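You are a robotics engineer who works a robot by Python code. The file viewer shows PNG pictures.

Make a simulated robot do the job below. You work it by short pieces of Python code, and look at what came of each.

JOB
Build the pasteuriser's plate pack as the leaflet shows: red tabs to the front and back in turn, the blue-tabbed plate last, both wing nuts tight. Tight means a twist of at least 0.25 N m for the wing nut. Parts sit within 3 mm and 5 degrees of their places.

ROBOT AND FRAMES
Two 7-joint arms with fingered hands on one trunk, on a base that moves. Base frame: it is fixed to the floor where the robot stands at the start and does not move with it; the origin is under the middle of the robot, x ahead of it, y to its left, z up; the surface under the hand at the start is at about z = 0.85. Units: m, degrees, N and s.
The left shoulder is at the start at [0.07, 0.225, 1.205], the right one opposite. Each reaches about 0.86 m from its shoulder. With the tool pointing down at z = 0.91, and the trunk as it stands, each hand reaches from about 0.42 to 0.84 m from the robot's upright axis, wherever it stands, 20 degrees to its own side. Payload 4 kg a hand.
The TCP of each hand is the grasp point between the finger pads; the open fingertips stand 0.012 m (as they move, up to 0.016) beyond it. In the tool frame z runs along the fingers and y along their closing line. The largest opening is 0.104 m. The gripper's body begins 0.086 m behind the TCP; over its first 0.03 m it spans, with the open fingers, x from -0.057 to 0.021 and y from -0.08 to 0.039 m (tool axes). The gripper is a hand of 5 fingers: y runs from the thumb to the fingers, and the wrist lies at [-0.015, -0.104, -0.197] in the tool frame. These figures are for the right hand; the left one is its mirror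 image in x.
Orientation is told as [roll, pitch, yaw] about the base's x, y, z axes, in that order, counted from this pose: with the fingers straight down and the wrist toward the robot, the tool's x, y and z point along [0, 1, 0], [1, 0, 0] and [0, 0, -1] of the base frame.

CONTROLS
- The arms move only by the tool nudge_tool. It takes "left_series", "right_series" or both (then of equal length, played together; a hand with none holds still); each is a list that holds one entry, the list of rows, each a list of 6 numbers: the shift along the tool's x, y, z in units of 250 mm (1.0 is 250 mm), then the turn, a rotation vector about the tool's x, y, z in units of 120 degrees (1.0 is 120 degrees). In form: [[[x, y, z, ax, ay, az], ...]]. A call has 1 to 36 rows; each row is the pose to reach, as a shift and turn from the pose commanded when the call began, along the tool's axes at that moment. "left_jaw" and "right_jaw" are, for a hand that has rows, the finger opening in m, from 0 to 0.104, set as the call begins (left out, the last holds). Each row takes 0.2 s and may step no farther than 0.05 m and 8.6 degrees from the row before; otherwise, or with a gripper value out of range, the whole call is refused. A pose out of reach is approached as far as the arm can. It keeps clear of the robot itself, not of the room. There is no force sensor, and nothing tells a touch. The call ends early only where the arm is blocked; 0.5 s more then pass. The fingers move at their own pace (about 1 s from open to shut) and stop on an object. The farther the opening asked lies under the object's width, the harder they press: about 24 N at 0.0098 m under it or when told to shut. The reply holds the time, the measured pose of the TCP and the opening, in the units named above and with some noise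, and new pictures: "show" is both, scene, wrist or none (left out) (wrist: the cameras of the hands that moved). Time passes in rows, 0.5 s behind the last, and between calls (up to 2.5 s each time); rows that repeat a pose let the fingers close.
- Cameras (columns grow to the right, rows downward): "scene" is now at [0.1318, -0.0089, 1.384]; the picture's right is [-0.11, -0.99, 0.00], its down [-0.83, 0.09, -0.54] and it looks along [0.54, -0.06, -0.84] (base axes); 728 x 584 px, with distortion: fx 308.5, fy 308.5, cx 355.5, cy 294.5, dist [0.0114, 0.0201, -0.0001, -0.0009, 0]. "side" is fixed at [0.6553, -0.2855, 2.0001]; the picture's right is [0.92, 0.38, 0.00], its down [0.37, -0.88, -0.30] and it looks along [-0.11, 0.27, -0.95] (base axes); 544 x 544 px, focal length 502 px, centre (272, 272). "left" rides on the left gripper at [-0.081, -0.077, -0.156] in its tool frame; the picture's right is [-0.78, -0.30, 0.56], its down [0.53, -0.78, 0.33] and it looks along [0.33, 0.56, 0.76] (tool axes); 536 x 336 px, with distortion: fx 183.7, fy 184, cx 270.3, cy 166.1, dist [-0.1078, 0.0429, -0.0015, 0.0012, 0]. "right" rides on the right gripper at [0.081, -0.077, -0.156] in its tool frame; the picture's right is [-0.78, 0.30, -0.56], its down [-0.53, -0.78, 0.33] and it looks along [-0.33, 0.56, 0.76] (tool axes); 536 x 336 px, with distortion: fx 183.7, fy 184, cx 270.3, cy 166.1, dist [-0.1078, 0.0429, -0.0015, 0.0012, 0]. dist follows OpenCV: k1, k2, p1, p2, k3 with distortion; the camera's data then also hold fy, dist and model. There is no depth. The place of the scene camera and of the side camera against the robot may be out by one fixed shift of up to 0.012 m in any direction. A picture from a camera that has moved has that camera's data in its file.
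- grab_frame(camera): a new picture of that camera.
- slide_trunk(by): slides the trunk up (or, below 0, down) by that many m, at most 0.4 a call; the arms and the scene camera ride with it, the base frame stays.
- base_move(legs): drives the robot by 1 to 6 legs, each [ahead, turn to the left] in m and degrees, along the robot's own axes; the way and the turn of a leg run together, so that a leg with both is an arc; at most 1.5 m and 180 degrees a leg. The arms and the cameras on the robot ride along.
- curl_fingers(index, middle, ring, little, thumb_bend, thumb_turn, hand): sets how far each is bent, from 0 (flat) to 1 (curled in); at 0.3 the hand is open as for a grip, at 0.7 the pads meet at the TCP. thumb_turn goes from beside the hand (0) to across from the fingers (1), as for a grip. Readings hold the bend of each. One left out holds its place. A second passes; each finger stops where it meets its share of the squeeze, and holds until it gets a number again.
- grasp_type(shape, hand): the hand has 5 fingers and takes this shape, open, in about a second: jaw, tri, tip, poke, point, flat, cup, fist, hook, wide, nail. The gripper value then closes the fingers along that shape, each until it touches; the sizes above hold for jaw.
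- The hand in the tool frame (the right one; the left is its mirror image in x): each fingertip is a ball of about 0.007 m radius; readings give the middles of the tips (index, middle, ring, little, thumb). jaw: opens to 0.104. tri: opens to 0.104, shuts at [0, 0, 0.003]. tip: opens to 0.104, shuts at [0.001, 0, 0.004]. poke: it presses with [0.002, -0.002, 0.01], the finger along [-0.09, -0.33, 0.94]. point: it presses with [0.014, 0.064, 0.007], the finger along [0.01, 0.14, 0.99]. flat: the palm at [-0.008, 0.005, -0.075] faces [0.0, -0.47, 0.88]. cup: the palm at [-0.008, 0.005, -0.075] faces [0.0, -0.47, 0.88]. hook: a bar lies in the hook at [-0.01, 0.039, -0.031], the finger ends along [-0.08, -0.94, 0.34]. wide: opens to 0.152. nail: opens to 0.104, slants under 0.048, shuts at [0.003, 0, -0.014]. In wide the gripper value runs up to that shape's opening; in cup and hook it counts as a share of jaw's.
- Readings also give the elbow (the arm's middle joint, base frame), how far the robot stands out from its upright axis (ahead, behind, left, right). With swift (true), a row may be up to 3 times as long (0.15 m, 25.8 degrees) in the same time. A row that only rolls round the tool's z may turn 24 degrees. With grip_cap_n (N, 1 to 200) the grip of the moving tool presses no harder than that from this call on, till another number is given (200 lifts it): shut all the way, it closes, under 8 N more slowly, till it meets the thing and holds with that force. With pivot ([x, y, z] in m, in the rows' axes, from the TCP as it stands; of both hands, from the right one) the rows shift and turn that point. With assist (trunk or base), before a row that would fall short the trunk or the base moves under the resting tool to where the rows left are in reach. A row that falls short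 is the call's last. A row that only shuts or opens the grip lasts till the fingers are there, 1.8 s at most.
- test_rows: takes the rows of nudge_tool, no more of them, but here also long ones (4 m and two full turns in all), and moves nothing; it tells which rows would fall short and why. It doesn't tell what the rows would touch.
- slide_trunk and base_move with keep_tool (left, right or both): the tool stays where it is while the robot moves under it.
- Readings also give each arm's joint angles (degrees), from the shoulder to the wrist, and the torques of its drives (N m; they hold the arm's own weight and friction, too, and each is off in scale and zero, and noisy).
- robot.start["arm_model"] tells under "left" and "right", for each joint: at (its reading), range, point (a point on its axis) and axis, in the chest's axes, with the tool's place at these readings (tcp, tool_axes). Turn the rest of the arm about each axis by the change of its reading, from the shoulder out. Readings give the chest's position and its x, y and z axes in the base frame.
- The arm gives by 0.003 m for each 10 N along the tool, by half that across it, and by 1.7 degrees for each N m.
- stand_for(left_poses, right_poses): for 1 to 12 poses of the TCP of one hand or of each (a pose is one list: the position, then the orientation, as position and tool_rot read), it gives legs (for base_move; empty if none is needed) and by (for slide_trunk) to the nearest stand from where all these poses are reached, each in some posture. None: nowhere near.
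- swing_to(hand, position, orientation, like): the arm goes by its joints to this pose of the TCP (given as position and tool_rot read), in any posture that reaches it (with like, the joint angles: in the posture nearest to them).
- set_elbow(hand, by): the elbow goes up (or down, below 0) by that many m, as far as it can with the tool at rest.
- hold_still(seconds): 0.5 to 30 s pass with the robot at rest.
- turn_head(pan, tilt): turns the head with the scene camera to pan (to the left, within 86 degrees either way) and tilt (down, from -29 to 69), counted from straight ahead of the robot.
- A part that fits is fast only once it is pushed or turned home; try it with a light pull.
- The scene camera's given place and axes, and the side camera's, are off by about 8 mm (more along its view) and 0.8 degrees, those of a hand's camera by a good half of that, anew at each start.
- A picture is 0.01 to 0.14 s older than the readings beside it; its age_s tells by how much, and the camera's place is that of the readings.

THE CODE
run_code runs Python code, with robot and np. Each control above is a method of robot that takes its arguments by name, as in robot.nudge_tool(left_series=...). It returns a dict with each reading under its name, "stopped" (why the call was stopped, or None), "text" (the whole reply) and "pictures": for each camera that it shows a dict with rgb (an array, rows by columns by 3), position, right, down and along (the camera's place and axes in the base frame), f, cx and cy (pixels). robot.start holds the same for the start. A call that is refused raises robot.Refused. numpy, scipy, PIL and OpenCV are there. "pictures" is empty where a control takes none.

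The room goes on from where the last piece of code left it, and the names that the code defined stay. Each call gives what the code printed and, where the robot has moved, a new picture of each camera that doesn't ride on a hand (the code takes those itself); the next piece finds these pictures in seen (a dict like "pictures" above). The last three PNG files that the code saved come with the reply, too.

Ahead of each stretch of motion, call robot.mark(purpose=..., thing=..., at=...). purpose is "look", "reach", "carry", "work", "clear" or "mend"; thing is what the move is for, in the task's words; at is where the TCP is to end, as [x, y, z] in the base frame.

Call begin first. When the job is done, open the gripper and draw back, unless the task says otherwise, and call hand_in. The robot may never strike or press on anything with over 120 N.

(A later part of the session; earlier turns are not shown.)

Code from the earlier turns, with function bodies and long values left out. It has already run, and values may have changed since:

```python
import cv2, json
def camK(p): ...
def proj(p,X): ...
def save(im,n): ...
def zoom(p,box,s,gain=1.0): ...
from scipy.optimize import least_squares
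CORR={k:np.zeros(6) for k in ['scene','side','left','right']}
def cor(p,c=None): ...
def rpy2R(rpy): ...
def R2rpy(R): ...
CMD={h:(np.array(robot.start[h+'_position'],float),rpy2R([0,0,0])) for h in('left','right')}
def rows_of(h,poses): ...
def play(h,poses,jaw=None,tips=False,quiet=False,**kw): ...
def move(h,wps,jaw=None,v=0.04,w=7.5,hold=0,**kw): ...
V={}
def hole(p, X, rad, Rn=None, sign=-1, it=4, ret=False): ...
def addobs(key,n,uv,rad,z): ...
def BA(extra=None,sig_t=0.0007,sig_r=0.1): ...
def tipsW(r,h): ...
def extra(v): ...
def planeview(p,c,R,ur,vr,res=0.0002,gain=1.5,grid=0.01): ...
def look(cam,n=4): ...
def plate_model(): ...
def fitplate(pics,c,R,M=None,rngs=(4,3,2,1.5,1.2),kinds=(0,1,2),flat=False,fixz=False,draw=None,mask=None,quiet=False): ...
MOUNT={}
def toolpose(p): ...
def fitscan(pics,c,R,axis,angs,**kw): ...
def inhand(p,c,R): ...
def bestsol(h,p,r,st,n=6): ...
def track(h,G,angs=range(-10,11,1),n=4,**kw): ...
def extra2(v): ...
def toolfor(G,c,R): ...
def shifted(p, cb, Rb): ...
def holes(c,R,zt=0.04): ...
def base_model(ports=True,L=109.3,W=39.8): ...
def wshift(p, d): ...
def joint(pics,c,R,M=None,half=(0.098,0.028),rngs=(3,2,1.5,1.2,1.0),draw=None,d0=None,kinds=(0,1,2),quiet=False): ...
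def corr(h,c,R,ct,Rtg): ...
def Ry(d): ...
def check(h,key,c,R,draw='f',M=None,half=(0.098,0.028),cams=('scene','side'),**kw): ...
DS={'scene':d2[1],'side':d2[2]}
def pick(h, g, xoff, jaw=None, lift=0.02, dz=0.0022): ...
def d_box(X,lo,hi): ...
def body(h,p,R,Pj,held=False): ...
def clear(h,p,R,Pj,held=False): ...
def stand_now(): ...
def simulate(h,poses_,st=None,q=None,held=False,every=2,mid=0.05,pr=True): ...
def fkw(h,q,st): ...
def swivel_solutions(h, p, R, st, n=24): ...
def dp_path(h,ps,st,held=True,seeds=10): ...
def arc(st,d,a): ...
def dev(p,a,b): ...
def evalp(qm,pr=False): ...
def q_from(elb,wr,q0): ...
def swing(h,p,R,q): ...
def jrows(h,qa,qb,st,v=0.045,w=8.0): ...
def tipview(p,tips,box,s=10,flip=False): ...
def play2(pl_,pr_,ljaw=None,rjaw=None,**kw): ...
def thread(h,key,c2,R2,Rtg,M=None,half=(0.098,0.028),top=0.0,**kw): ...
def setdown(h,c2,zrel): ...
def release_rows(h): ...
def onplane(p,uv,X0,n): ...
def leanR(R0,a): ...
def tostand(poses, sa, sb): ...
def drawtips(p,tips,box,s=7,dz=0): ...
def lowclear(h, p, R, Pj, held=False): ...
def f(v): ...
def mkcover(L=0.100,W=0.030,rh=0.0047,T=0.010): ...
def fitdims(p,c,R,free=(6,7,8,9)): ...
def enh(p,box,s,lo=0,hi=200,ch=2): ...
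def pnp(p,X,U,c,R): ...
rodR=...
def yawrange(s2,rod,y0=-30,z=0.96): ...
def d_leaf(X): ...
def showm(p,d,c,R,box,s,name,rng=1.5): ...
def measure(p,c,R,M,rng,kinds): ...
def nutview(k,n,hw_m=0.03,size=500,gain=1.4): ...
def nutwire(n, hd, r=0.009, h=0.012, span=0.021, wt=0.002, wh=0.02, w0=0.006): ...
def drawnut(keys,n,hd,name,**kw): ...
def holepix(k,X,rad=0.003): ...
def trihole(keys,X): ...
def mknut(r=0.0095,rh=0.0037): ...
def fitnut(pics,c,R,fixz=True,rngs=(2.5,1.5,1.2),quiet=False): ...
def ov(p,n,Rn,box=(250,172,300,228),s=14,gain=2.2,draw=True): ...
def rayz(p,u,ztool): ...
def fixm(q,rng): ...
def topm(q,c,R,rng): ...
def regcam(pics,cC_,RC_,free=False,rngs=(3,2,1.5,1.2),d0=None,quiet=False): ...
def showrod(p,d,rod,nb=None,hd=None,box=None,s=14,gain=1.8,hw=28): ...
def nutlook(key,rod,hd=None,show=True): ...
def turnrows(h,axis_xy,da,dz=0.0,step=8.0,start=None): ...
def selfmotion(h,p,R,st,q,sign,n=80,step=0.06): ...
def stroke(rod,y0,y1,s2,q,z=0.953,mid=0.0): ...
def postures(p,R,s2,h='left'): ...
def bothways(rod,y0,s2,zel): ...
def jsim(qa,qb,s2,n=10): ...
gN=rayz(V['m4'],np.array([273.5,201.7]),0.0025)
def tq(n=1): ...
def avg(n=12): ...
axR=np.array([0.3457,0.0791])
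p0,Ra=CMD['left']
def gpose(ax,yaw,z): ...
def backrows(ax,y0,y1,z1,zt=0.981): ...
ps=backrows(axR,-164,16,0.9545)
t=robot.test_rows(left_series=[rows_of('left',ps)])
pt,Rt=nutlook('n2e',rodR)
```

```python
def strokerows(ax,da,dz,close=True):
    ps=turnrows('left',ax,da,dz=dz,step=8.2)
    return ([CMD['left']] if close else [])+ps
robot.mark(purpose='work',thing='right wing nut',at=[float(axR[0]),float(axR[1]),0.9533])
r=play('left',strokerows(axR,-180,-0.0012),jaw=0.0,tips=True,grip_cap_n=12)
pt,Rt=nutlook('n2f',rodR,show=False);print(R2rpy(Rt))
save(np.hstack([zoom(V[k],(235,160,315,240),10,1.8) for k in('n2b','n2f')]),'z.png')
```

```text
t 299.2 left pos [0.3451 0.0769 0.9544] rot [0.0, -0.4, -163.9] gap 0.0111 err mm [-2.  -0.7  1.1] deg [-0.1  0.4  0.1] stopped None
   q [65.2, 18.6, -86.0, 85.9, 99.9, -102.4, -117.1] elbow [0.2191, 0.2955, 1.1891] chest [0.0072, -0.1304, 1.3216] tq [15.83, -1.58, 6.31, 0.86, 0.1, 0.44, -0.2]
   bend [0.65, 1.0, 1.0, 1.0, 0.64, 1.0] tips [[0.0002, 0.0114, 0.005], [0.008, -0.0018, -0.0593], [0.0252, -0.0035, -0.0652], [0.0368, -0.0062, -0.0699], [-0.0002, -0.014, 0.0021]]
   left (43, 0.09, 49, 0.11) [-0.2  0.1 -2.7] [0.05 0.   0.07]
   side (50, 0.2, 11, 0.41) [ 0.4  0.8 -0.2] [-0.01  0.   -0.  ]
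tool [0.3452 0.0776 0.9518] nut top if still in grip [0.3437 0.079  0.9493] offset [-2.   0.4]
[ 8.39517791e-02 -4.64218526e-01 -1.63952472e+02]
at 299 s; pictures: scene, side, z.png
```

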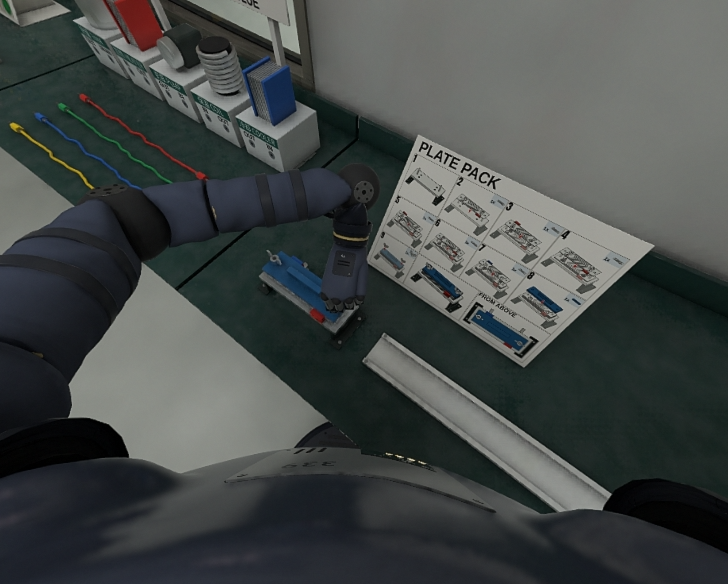

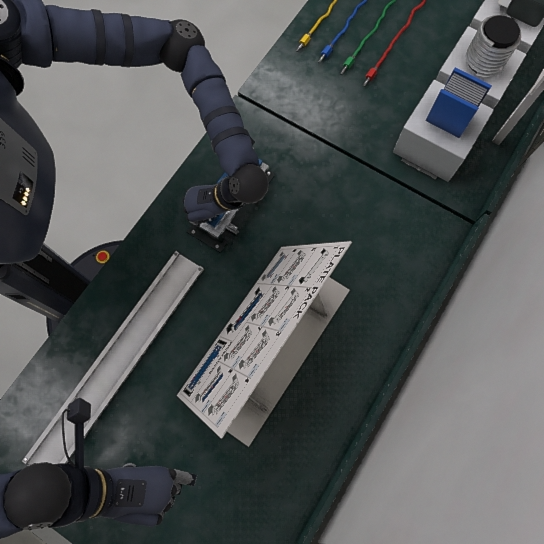

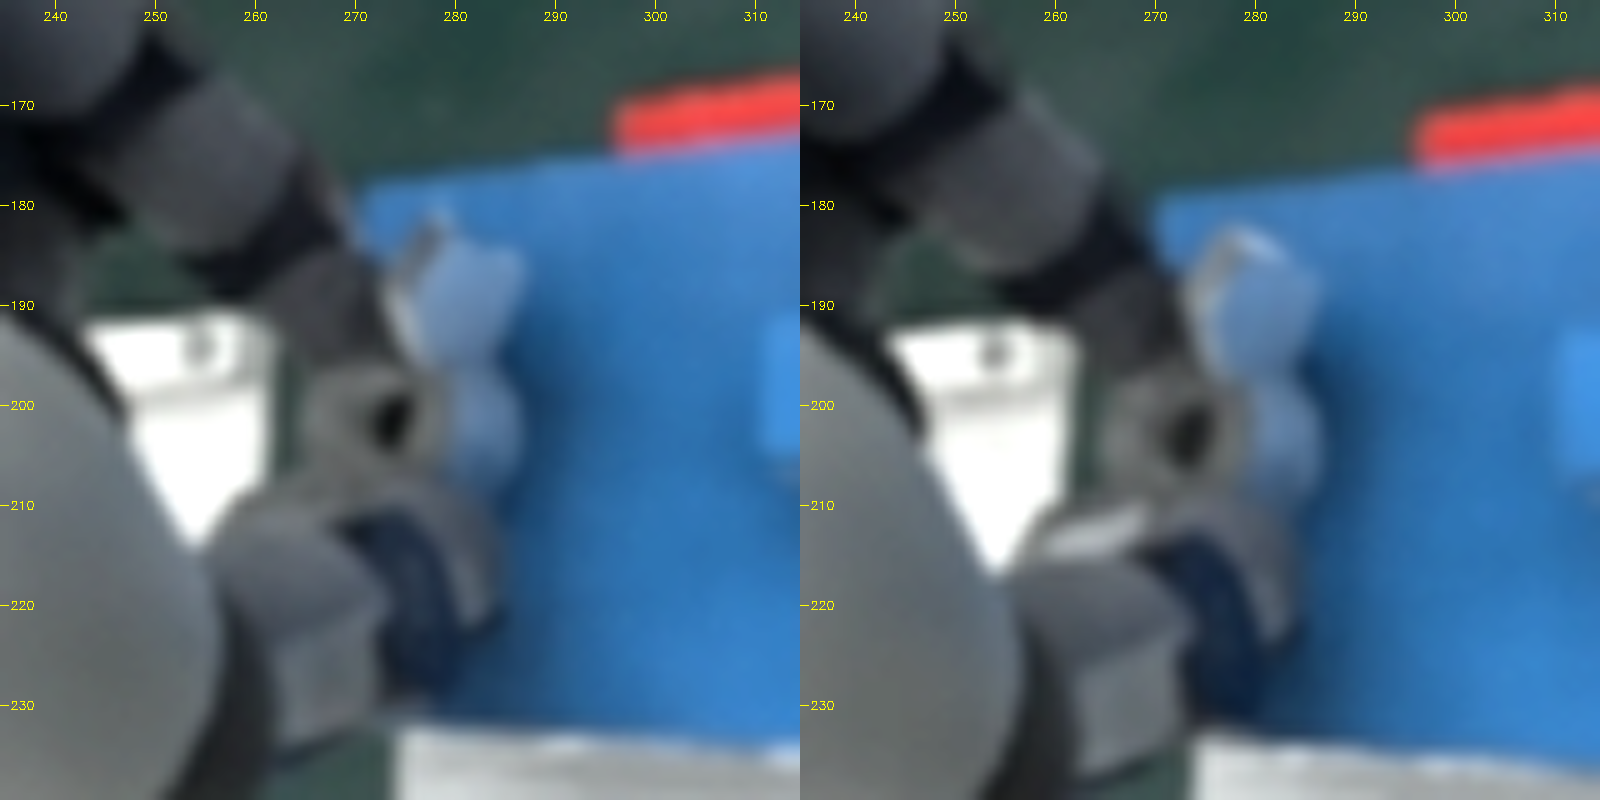

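```python
axR=np.array([0.3450,0.0790])
ps=backrows(axR,-164,16,0.9540)
robot.mark(purpose='reach',thing='right wing nut',at=[float(x) for x in ps[-1][0]])
r=play('left',ps,jaw=0.036,tips=True)
pt,Rt=nutlook('n2g',rodR);print(R2rpy(Rt))
def tm(a,b,box,mask=None):
    x0,y0,x1,y1=box;s=8
    A=cv2.resize(cv2.cvtColor(a['rgb'][y0:y1,x0:x1].astype(np.uint8),cv2.COLOR_RGB2LAB).astype(np.float32),None,fx=s,fy=s,interpolation=cv2.INTER_CUBIC)
    B=cv2.resize(cv2.cvtColor(b['rgb'][y0-5:y1+5,x0-5:x1+5].astype(np.uint8),cv2.COLOR_RGB2LAB).astype(np.float32),None,fx=s,fy=s,interpolation=cv2.INTER_CUBIC)
    m=cv2.matchTemplate(B,A,cv2.TM_CCOEFF_NORMED);_,mx,_,l=cv2.minMaxLoc(m);return (np.array(l)/s-5).round(2),round(mx,3)
for nm_,bx in(('nut',(263,193,288,214)),('hole',(267,196,279,208)),('cover corner',(288,172,304,188)),('cover corner2',(284,226,302,242))):
    print(nm_,tm(V['n2e'],V['n2g'],bx))
save(np.hstack([zoom(V[k],(235,160,315,250),9,1.8) for k in('n2e','n2g')]),'z.png')
```

```text
t 303.1 left pos [0.344  0.0792 0.9533] rot [-0.2, 0.2, 15.9] gap 0.0358 err mm [ 0.4 -1.3 -0.7] deg [-0.2  0.1 -0.1] stopped None
   q [28.4, 31.6, -65.4, 130.0, 6.4, -93.7, 64.6] elbow [0.0595, 0.3046, 1.0695] chest [0.0077, -0.1301, 1.3213] tq [9.58, 0.82, 3.2, 4.22, -0.67, 0.39, -0.06]
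   bend [0.55, 0.93, 0.95, 0.96, 0.56, 1.0] tips [[0.0001, 0.0264, 0.0042], [0.0076, -0.0043, -0.0481], [0.0241, -0.0072, -0.0554], [0.0365, -0.0083, -0.062], [-0.0004, -0.0257, 0.0033]]
   left (52, 0.15, 8, 0.25) [ 0.9  0.6 -0.6] [ 0.01  0.02 -0.01]
   side (81, 0.18, 40, 0.11) [ 0.2  0.9 -0.5] [-0.01  0.   -0.01]
tool [0.3445 0.0798 0.9527] nut top if still in grip [0.3459 0.0783 0.9502] offset [ 0.2 -0.3]
[-0.11267414  0.13039283 15.91786394]
nut (array([ 0.  , -1.12]), 0.949)
hole (array([-0.12, -0.75]), 0.964)
cover corner (array([-0.25, -0.75]), 0.984)
cover corner2 (array([ 0.  , -0.62]), 0.988)
at 303 s; pictures: scene, side, n2g.png, z.png
```

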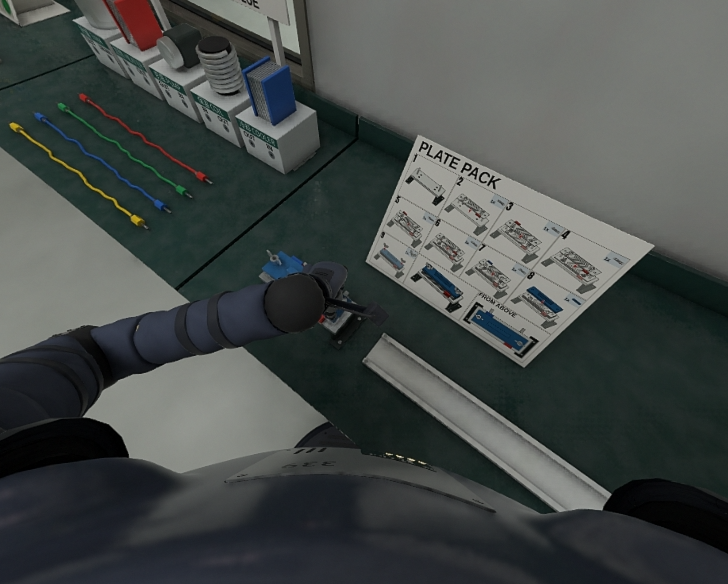

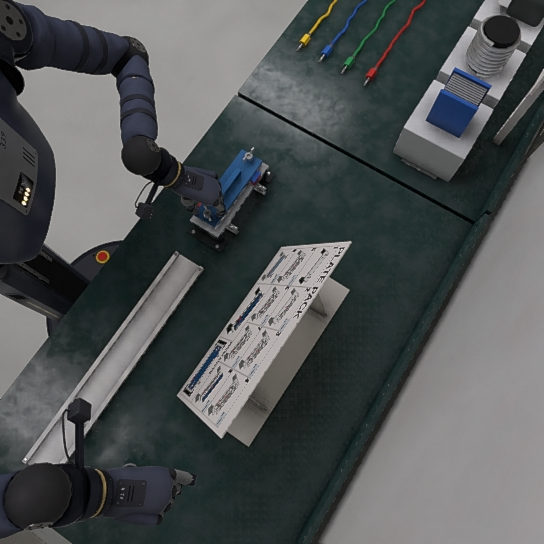

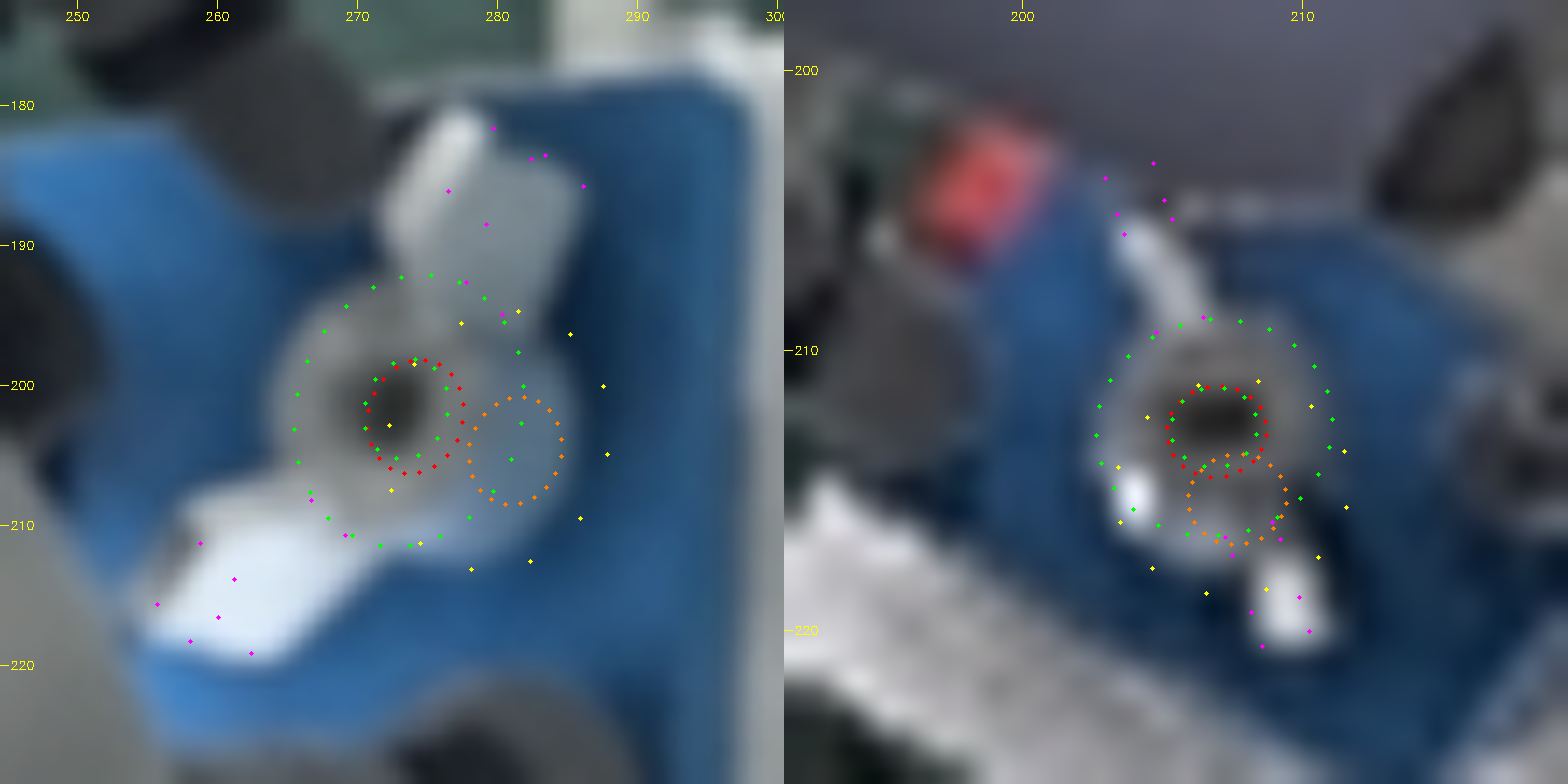

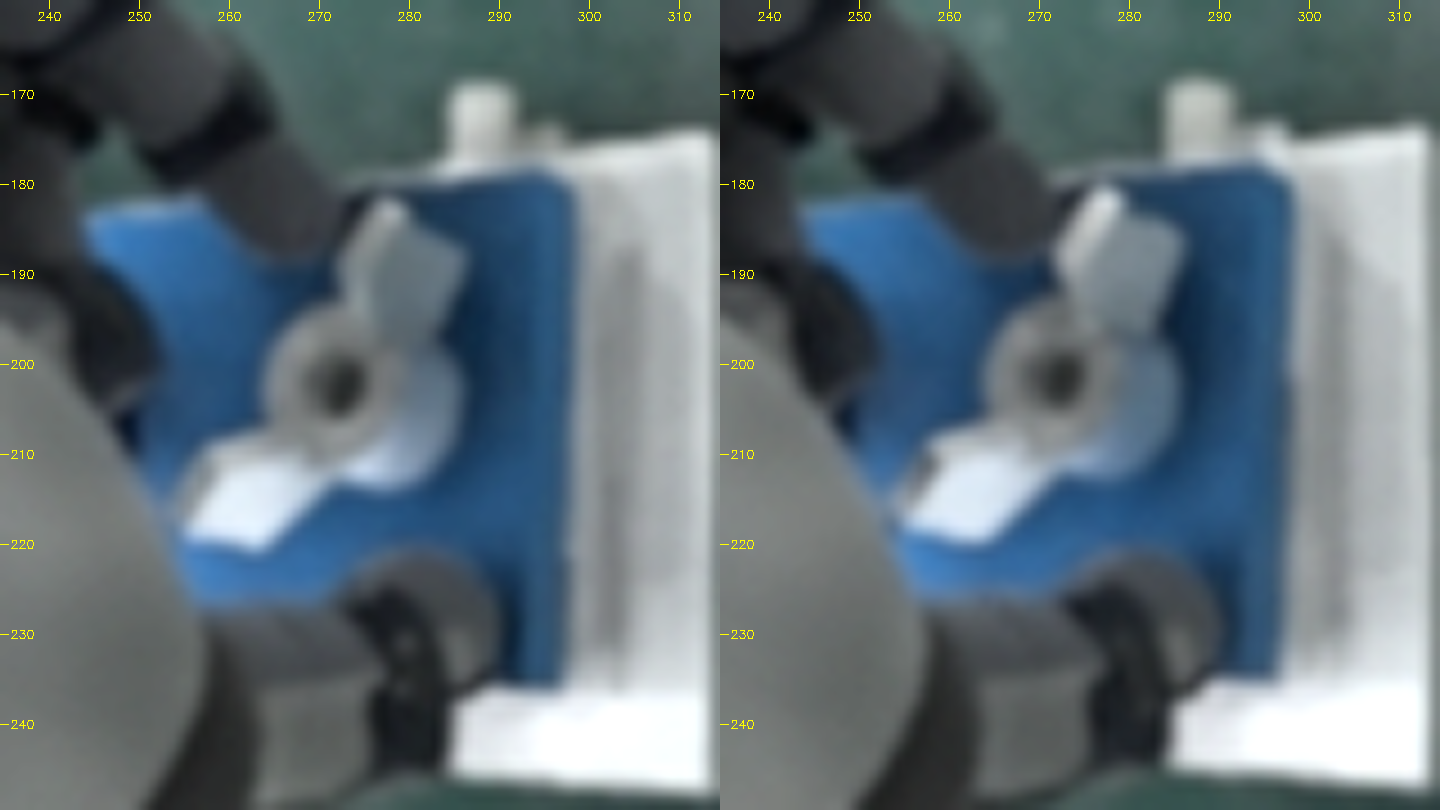

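```python
print([k for k in V.keys()][-40:])
for a,b in (('n2ds','n2es'),('n2es','n2gs')):
    print(a,b,tm(V[a],V[b],(203,208,212,217)),tm(V[a],V[b],(201,205,213,222)),'ref',tm(V[a],V[b],(240,145,262,165)))
for nm_,bx in(('nut',(263,193,288,214)),('cover corner',(262,172,304,188)),('red',(292,165,312,180))):
    print(nm_,tm(V['n2b'],V['n2c'],bx),tm(V['n2b'],V['n2f'],bx))
```

```text
['g7', 'g8', 'g9', 'g10', 'g11', 'n1', 'n2', 'n3', 'n4', 'n5', 'n6', 'n7', 'n7s', 'n8', 'n8s', 'n9', 'n9s', 'n10', 'n10s', 'n11', 'n11s', 'm1', 'm2', 'm3', 'm4', 'n2h', 'n2hs', 'n2d', 'n2ds', 'n2as', 'n2b', 'n2bs', 'n2c', 'n2cs', 'n2e', 'n2es', 'n2f', 'n2fs', 'n2g', 'n2gs']
n2ds n2es (array([-0.25,  0.12]), 0.712) (array([-0.12,  0.  ]), 0.794) ref (array([0., 0.]), 0.999)
n2es n2gs (array([0., 0.]), 0.969) (array([0., 0.]), 0.949) ref (array([0., 0.]), 0.999)
nut (array([0.25, 0.12]), 0.973) (array([0.12, 1.62]), 0.884)
cover corner (array([0.75, 0.  ]), 0.983) (array([0.62, 1.25]), 0.97)
red (array([0.25, 0.25]), 0.997) (array([0.  , 1.38]), 0.996)
at 303 s; pictures: none, as the robot has not moved
```

```python
from scipy.ndimage import map_coordinates,gaussian_filter
def edge(p,u,n,ch=0,L=3.0):
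    im=p['rgb'][:,:,ch].astype(float);n=np.array(n,float);n/=np.linalg.norm(n);tt=np.array([-n[1],n[0]])
    s=np.arange(-L,L+.01,0.1);prof=np.mean([map_coordinates(im,[(u[1]+s*n[1]+k*tt[1]),(u[0]+s*n[0]+k*tt[0])],order=3) for k in(-1,0,1)],0)
    g=np.abs(np.gradient(prof));i=g.argmax();w=np.clip(g-0.5*g[i],0,None);w[np.abs(s-s[i])>1.5]=0
    return (s*w).sum()/w.sum()
E_={'hubL':((264,202),(1,0)),'hubR':((285.7,204),(1,0)),'hubB':((277,213),(0,1)),'hubT':((269,194),(.5,.86)),'wingR':((284.5,192),(.95,.3)),'wingL':((274,185),(.8,.55)),'wingB':((259,219),(0,1)),'wingBR':((267.5,216),(.7,.7)),'wingT':((261,208.3),(0.1,1)),
    'covR1':((298,190),(1,0)),'covR2':((297.5,225),(1,0)),'covT':((288,178.5),(0,1)),'covB':((293,235.5),(0,1)),'covT2':((250,182.3),(0,1)),'fixR':((314,200),(1,0))}
for k,(u,n) in E_.items():
    a,b=edge(V['n2e'],u,n),edge(V['n2g'],u,n);print(k,round(a,2),round(b,2),round(b-a,2))
def lk(a,b,box):
    x0,y0,x1,y1=box;A=a['rgb'][:,:,0].astype(float);B=b['rgb'][:,:,0].astype(float);yy,xx=np.mgrid[y0:y1,x0:x1]
    f=lambda v:(map_coordinates(B,[yy+v[1],xx+v[0]],order=3)*v[2]+v[3]-A[y0:y1,x0:x1]).ravel()
    return least_squares(f,[0,0,1,0],loss='soft_l1',f_scale=4,diff_step=None,x_scale=[1,1,1,50]).x.round(3)
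print(lk(V['n2es'],V['n2gs'],(202,209,212,219)),lk(V['n2es'],V['n2gs'],(204,210,210,215)),lk(V['n2es'],V['n2gs'],(240,145,262,165)))
q=cor(wshift(V['n2g'],DS['n2g']));print('left px/mm z',(proj(q,np.r_[rodR[:2],0.944])-proj(q,np.r_[rodR[:2],0.945])).round(3))
q=cor(V['n2gs']);print('side px/mm z',(proj(q,np.r_[rodR[:2],0.944])-proj(q,np.r_[rodR[:2],0.945])).round(3))
```

```text
hubL -0.22 -0.23 -0.01
hubR 0.07 -0.2 -0.27
hubB 0.67 -0.39 -1.06
hubT 0.01 -0.58 -0.58
wingR 0.68 -0.14 -0.81
wingL 0.13 -0.78 -0.91
wingB 0.65 -0.03 -0.68
wingBR 0.68 0.36 -0.33
wingT -0.3 -1.04 -0.73
covR1 0.52 0.15 -0.37
covR2 0.39 -0.27 -0.66
covT 0.71 -0.37 -1.08
covB 0.65 -0.3 -0.95
covT2 1.72 -1.67 -3.4
fixR -0.03 -0.35 -0.32
[ 0.017  0.008  1.002 -0.026] [-0.073  0.038  1.013 -0.623] [-1.000e-03  8.000e-03  1.003e+00 -1.220e-01]
left px/mm z [[0.534 0.182]]
side px/mm z [[0.054 0.178]]
at 303 s; pictures: none, as the robot has not moved
```

```python
for k in ('n2h','n2d','n2a','n2b','n2c','n2e','n2f','n2g'):
    if k in V: print(k,toolpose(V[k])[0].round(4),toolpose(wshift(V[k],DS[k]))[0].round(4))
# find stored pictures that see the leaflet's step 9 largest
S9=np.array([[0.525,0.085,0.87],[0.56,0.075,0.93],[0.515,0.0,0.87],[0.55,-0.005,0.93]])
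res=[]
for k,p in V.items():
    try:
        K,d,R,c=camK(p);Y=(S9-c)@R.T
        if (Y[:,2]<0.02).any() or (np.abs(Y[:,:2]/Y[:,2:])>1.4).any(): continue
        u=proj(p,S9);h_,w_=p['rgb'].shape[:2]
        if (u<0).any() or (u[:,0]>w_).any() or (u[:,1]>h_).any(): continue
        res.append((cv2.contourArea(cv2.convexHull(u.astype(np.float32))),k,p['name'],u.mean(0).round()))
    except Exception as e: pass
res.sort(key=lambda a:-a[0]);print(res[:14])
ims=[]
for a,k,n,u in res[:6]:
    p=V[k];u=u.astype(int);x0=max(0,u[0]-60);y0=max(0,u[1]-50);im=np.zeros((100,120,3),np.uint8);cr=p['rgb'][y0:y0+100,x0:x0+120];im[:cr.shape[0],:cr.shape[1]]=np.clip(cr*1.3,0,255)
    ims.append(cv2.resize(im,None,fx=4.4,fy=4.4,interpolation=cv2.INTER_CUBIC))
save(np.vstack([np.hstack(ims[:3]),np.hstack(ims[3:6])]),'z.png')
```

```text
n2h [0.3444 0.0803 0.9689] [0.3447 0.0805 0.968 ]
n2d [0.3439 0.0808 0.9549] [0.3442 0.0809 0.9541]
n2a [0.3471 0.0798 0.9531] [0.3484 0.0806 0.9518]
n2b [0.3465 0.0763 0.9536] [0.3465 0.0772 0.9519]
n2c [0.347  0.0764 0.9541] [0.3467 0.0772 0.9526]
n2e [0.3445 0.0799 0.9533] [0.3456 0.0797 0.9529]
n2f [0.3452 0.0775 0.9545] [0.3452 0.0776 0.9518]
n2g [0.3437 0.0792 0.9533] [0.3445 0.0798 0.9527]
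[(2540.078100939747, 'c5', 'left', array([284.,  64.])), (2435.7764243910788, 'f13', 'left', array([286.,  66.])), (2416.2796147135523, 'B16', 'left', array([280.,  68.])), (2298.0788618838415, 'n2d', 'left', array([311.,  82.])), (2269.717130978126, 'f12', 'left', array([289.,  72.])), (2266.9287189178867, 'c4', 'left', array([290.,  73.])), (2252.7778504545568, 'C0', 'left', array([413.,  86.])), (2252.7778504545568, 'left', 'left', array([413.,  86.])), (2213.5366221181466, 'A4', 'left', array([287.,  74.])), (2208.545682467113, 'n2e', 'left', array([302.,  83.])), (2185.7542108377675, 'n2g', 'left', array([302.,  84.])), (2118.074873538688, 'n2h', 'left', array([314.,  88.])), (2109.9476637351327, 'c3', 'left', array([299.,  78.])), (2072.9865650701104, 'f11', 'left', array([295.,  78.]))]
at 303 s; pictures: z.png
```

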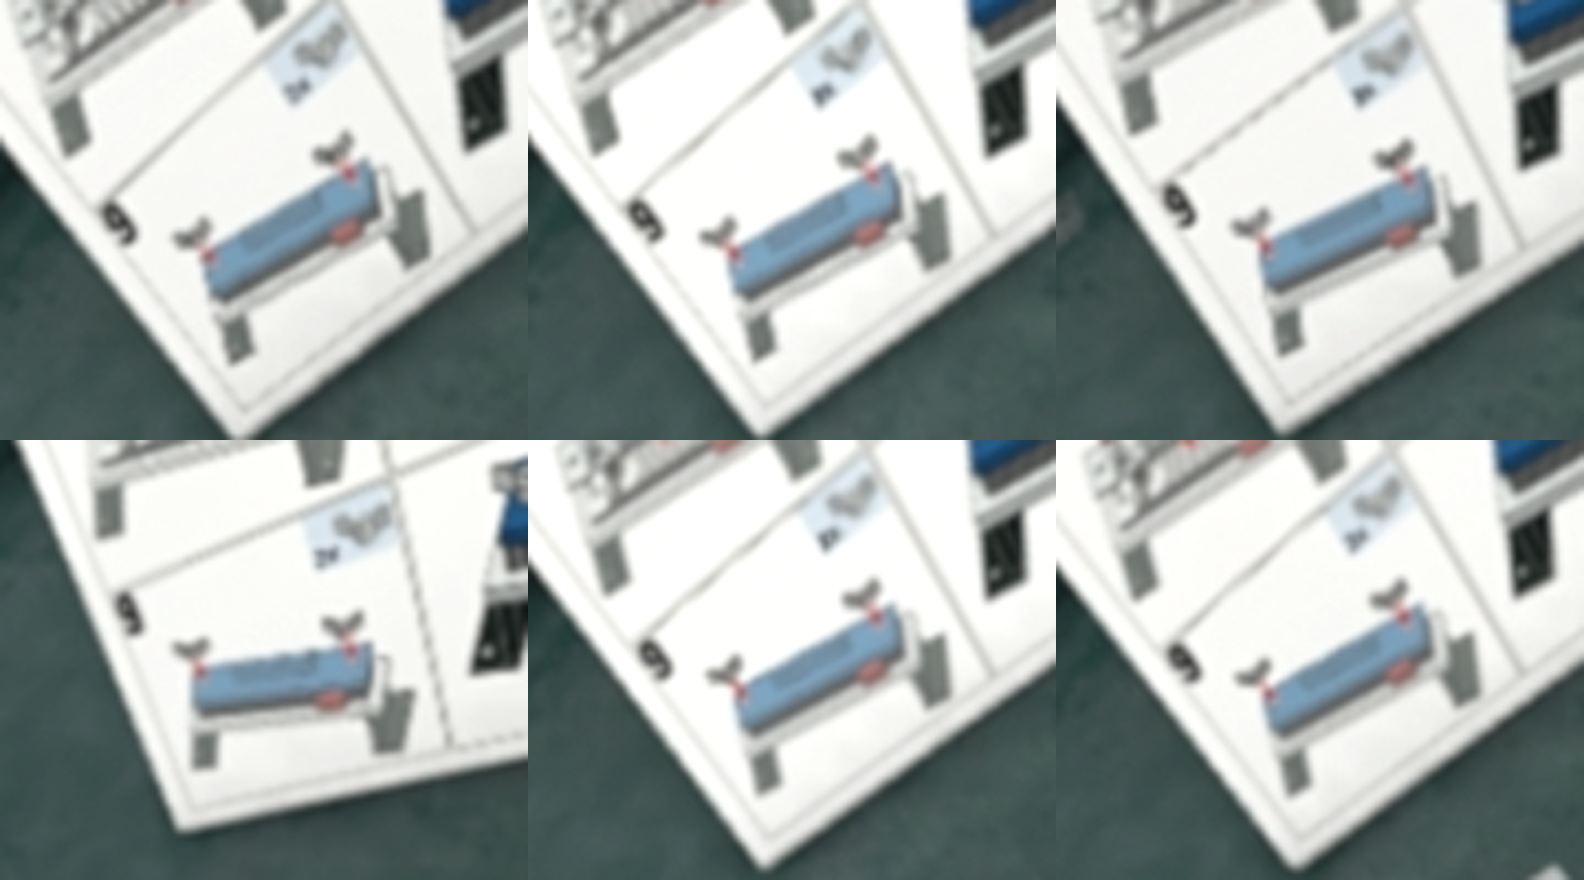

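```python
def balls(p,tips,box=(245,165,305,245),s=9,gain=2.6):
    im=zoom(p,box,s,gain);pt,Rt=toolpose(p);q=cor(p);c=camK(q)[3]
    for tp in tips:
        X=pt+Rt@np.array(tp);v=X-c;v/=np.linalg.norm(v);a=np.cross(v,[0,0,1]);a/=np.linalg.norm(a);b=np.cross(v,a)
        t=np.linspace(0,2*np.pi,24,endpoint=False)
        for u in proj(q,X+0.007*(np.outer(np.cos(t),a)+np.outer(np.sin(t),b))): cv2.circle(im,tuple(((u-box[:2]+.5)*s).astype(int).tolist()),2,(0,255,0),-1)
        for u in proj(q,X-np.outer([0,0.004,0.008,0.012],[0,0,1])): cv2.circle(im,tuple(((u-box[:2]+.5)*s).astype(int).tolist()),2,(255,0,0),-1)
    return im
save(np.hstack([balls(V['n2g'],[[0,0.026,0.004],[0,-0.026,0.003]]),balls(V['n2d'],[[-0.0008,0.0125,0.004],[-0.0005,-0.0132,0.003]]),balls(V['n2h'],[[-0.0008,0.0125,0.004],[-0.0005,-0.0132,0.003]])]),'z.png')
print(CORR['left'],MOUNT['left'][0])
ims=[]
for k in ('n2d','n2e','n2g'):
    ims.append(cv2.resize(np.clip(V[k]['rgb'][40:130,335:470]*1.2,0,255).astype(np.uint8),None,fx=4,fy=4,interpolation=cv2.INTER_CUBIC))
save(np.hstack(ims),'l.png')
```

```text
[ 0.00123632  0.00069608  0.01255714 -0.00414372  0.00554642  0.00327587] [-0.081 -0.077 -0.156]
at 303 s; pictures: z.png, l.png
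```

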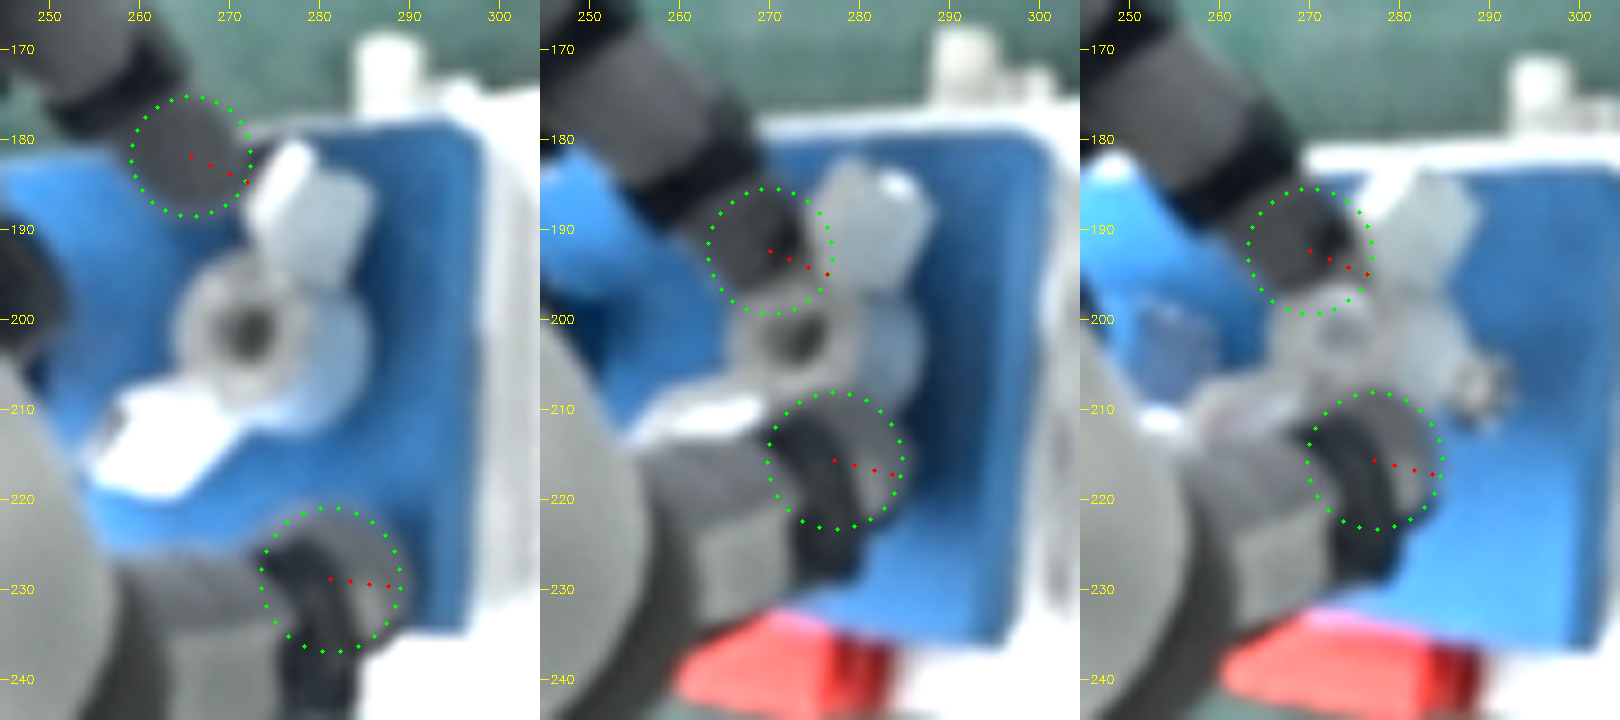

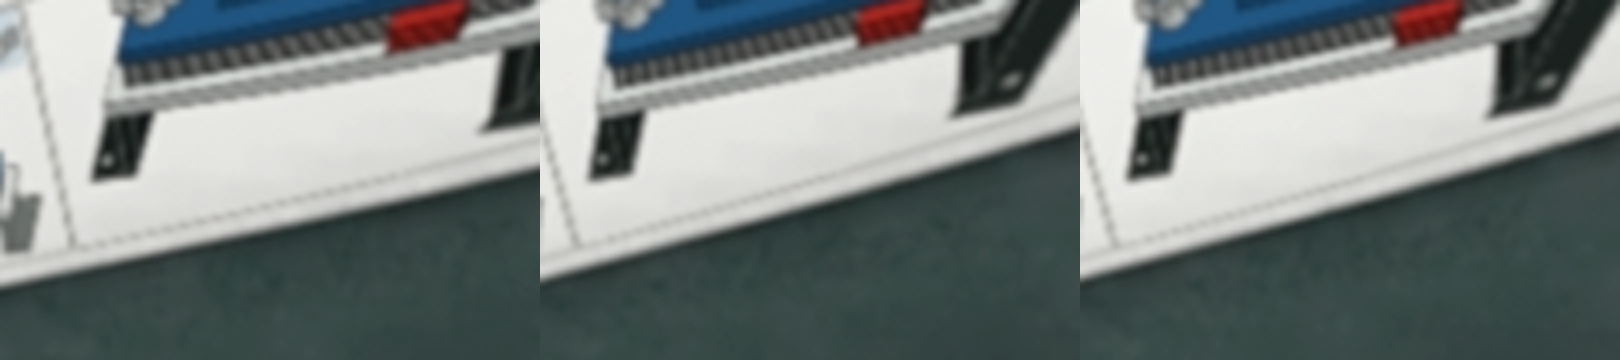

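```python
p0,Ra=CMD['left']
robot.mark(purpose='work',thing='right wing nut',at=[float(axR[0]),float(axR[1]),0.951])
pg=p0+[0,0,0.0015]
r=play('left',[(pg,Ra),(pg,Ra),(pg,Ra),(pg-[0,0,0.0022],Ra),(pg-[0,0,0.0044],Ra)],jaw=0.0,tips=True,grip_cap_n=22)
pt,Rt=nutlook('n2i',rodR,show=False);print(toolpose(V['n2i'])[0].round(4))
print('side shift',lk(V['n2gs'],V['n2is'],(204,210,210,215)))
save(np.hstack([zoom(V[k],(235,160,315,250),9,1.8) for k in('n2g','n2i')]),'z.png')
```

```text
t 304.6 left pos [0.3446 0.081  0.9511] rot [-0.2, 0.0, 15.7] gap 0.0088 err mm [1.  0.5 0. ] deg [-0.2 -0.1 -0.3] stopped None
   q [28.2, 31.7, -65.5, 129.8, 6.1, -93.3, 64.6] elbow [0.0559, 0.3077, 1.069] chest [0.0083, -0.1296, 1.3195] tq [7.74, 1.06, 2.04, 3.88, -0.18, 0.14, -0.12]
   bend [0.65, 0.95, 0.97, 0.98, 0.65, 1.0] tips [[-0.0006, 0.0121, 0.0049], [0.0076, -0.0031, -0.0491], [0.0256, -0.0066, -0.0584], [0.0365, -0.008, -0.064], [-0.001, -0.0132, 0.0032]]
   left (52, 0.19, 4, 0.23) [ 0.4 -0.  -0.5] [ 0.01 -0.02  0.07]
   side (79, 0.18, 40, 0.09) [ 0.2  0.9 -0.5] [-0.01  0.   -0.01]
tool [0.3452 0.0805 0.9513] nut top if still in grip [0.3466 0.079  0.9488] offset [0.8 0.4]
[0.3447 0.0805 0.9518]
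side shift [0.197 0.201 0.982 9.775]
at 305 s; pictures: scene, side, z.png
```

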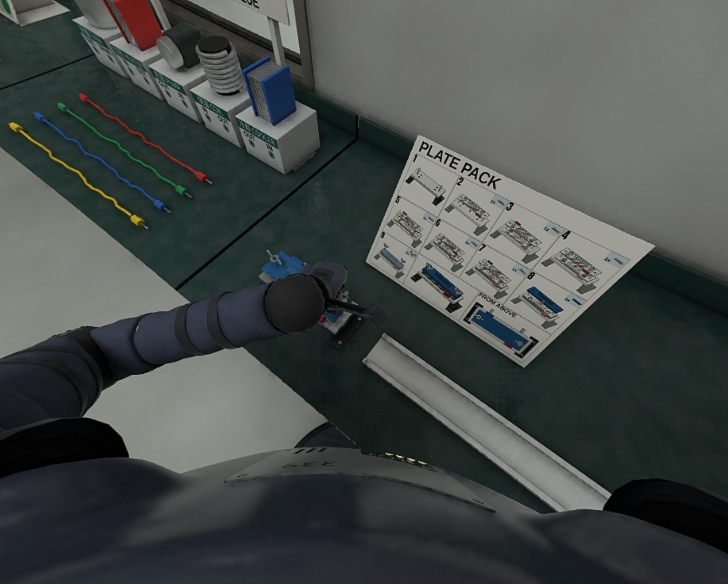

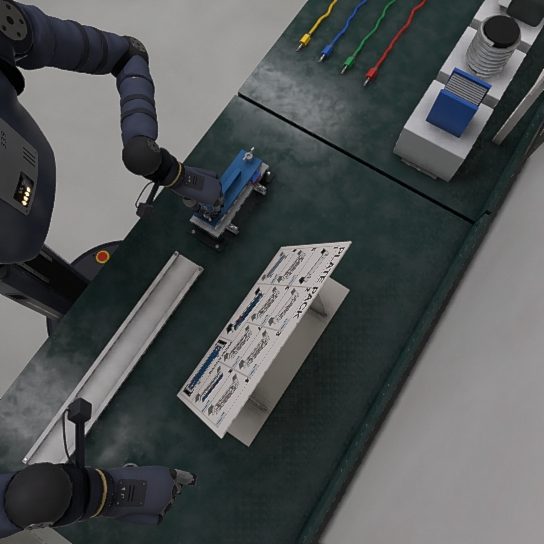

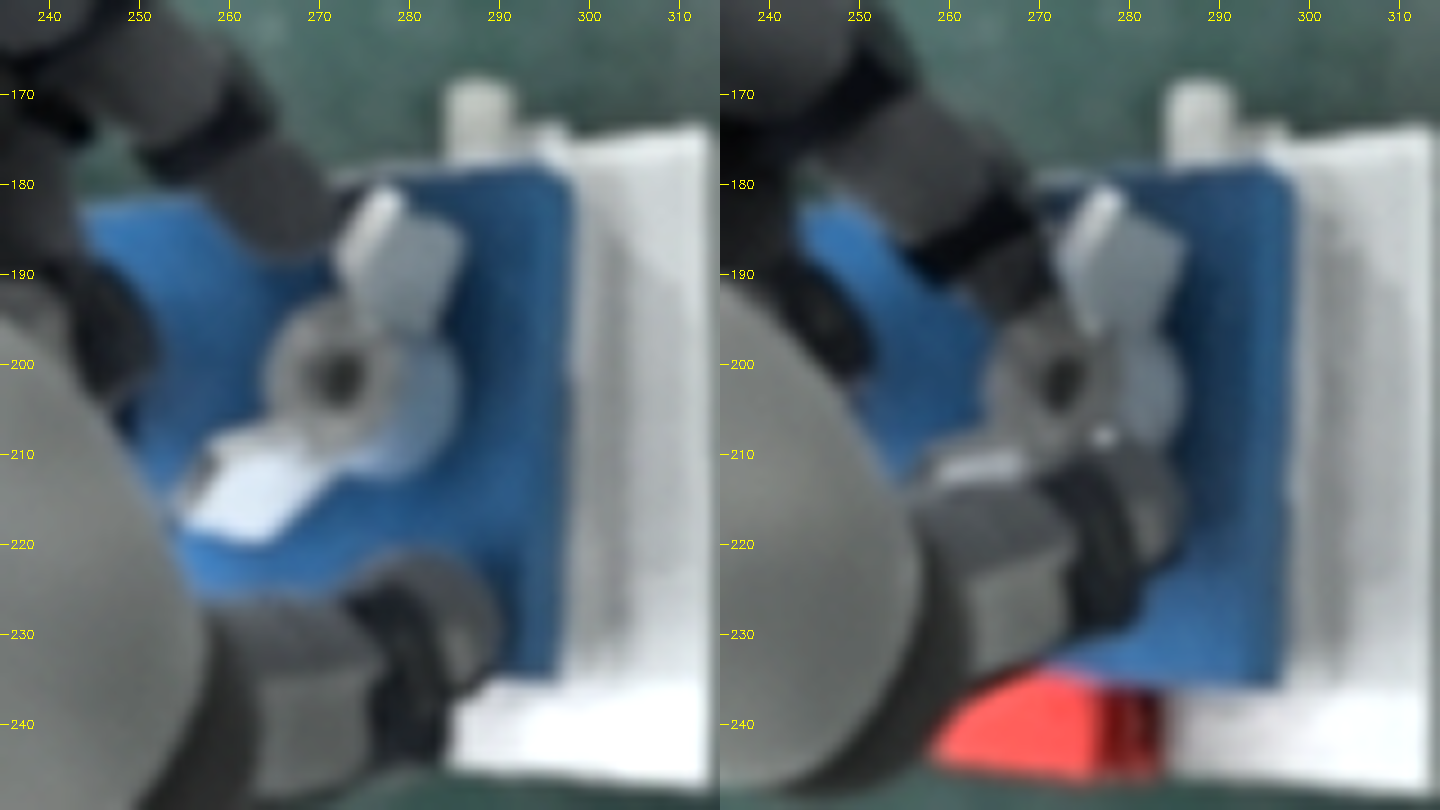

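```python
p0,Ra=CMD['left']
robot.mark(purpose='work',thing='right wing nut',at=[float(p0[0]),float(p0[1]),float(p0[2]+0.0058)])
r=move('left',[(p0+[0,0,0.0058],None,0.0015)],tips=True)
pt,Rt=nutlook('n2j',rodR,show=False);print(toolpose(V['n2j'])[0].round(4))
print('side shift',lk(V['n2is'],V['n2js'],(204,210,210,215)))
for nm_,bx in(('wing',(273,179,288,196)),('hole',(267,196,279,208)),('cover corner',(288,172,304,188)),('cover corner2',(284,226,302,242))):
    print(nm_,tm(V['n2i'],V['n2j'],bx))
save(np.hstack([zoom(V[k],(235,160,315,250),9,1.8) for k in('n2i','n2j')]),'z.png')
```

```text
t 305.7 left pos [0.3446 0.0803 0.9539] rot [0.0, 0.3, 16.0] gap 0.0075 err mm [ 1.  -0.2 -3. ] deg [-0.1  0.3  0. ] stopped None
   q [28.4, 31.4, -65.3, 129.9, 6.4, -94.1, 64.4] elbow [0.0577, 0.3052, 1.0685] chest [0.0092, -0.1298, 1.3208] tq [10.69, -0.65, 4.05, 6.91, -0.52, 0.21, -0.09]
   bend [0.65, 1.0, 1.0, 1.0, 0.65, 1.0] tips [[-0.0006, 0.0121, 0.0049], [0.0082, -0.0032, -0.0584], [0.0252, -0.0063, -0.0648], [0.0372, -0.0066, -0.0694], [-0.001, -0.0132, 0.0032]]
   left (53, 0.08, 8, 0.86) [ 0.4 -1.4 -0.2] [ 0.   -0.02  0.04]
   side (77, 0.12, 39, 0.09) [ 0.3  0.9 -0.5] [-0.01  0.   -0.01]
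tool [0.3454 0.0809 0.9507] nut top if still in grip [0.3468 0.0794 0.9482] offset [1.  0.8]
[0.3449 0.0822 0.9509]
side shift [-0.07  -0.112  0.626  8.916]
wing (array([0.5 , 0.75]), 0.93)
hole (array([0.38, 0.38]), 0.876)
cover corner (array([0.25, 0.12]), 0.99)
cover corner2 (array([0.62, 0.12]), 0.989)
at 306 s; pictures: scene, side, z.png
```

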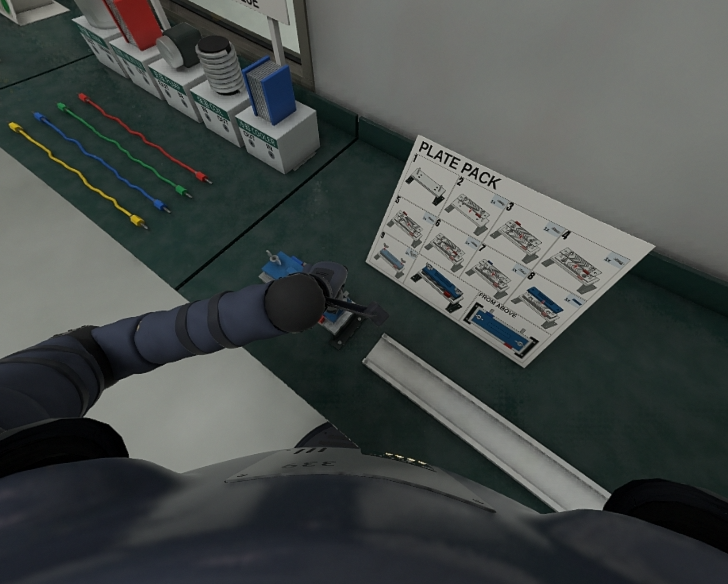

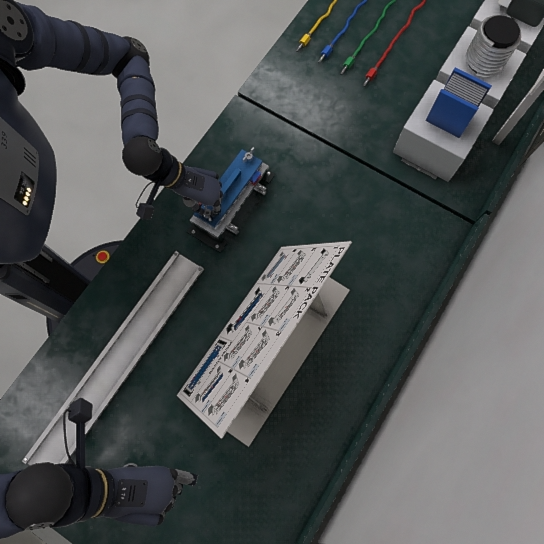

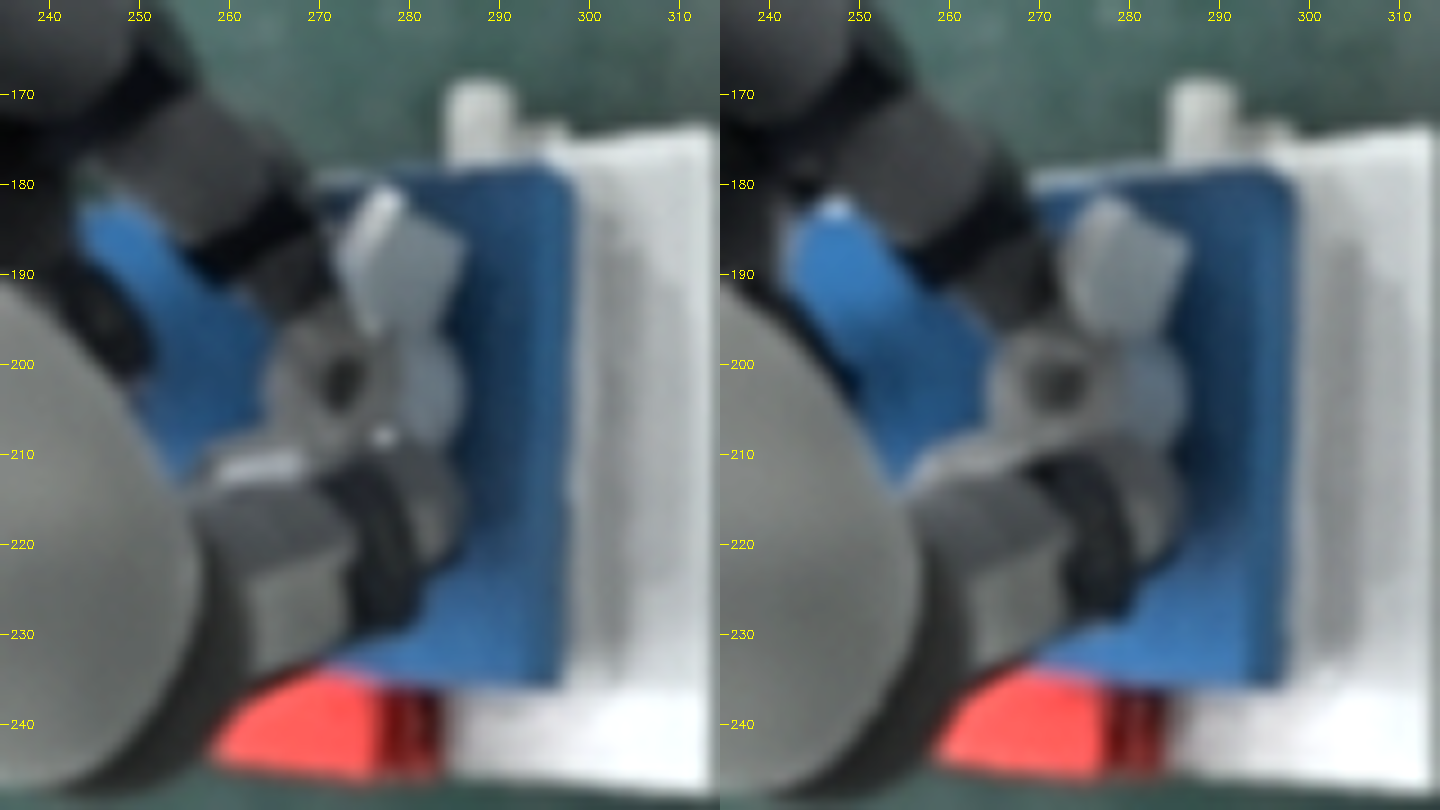

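```python
axR=np.array([0.3452,0.0792])
p0,Ra=CMD['left'];p1=np.r_[p0[:2]+[0.0005,0.0003],0.9532]
robot.mark(purpose='work',thing='right wing nut',at=[float(axR[0]),float(axR[1]),0.953])
ps=turnrows('left',axR,-180,dz=-0.0003,step=8.2,start=(p1,Ra))
r=play('left',ps,tips=True,grip_cap_n=12)
V['n2k']=look('left',4)
save(np.hstack([zoom(V[k],(235,160,315,240),10,1.8) for k in('n2f','n2k')]),'z.png')
```

```text
t 310.6 left pos [0.3452 0.0737 0.953 ] rot [0.4, -0.5, -164.2] gap 0.0075 err mm [-1.1 -3.9  0.1] deg [-0.5  0.4 -0.2] stopped None
   q [64.7, 18.4, -85.5, 85.7, 99.4, -102.6, -117.4] elbow [0.2185, 0.2972, 1.1843] chest [0.0069, -0.1317, 1.3211] tq [17.53, 0.88, 4.25, 0.2, -0.25, -1.21, 0.08]
   bend [0.65, 1.0, 1.0, 1.0, 0.66, 0.99] tips [[-0.0055, 0.0122, 0.0055], [0.0075, -0.0019, -0.0584], [0.0246, -0.0055, -0.0662], [0.0372, -0.0056, -0.0718], [-0.0053, -0.0137, 0.0036]]
at 311 s; pictures: scene, side, z.png
```

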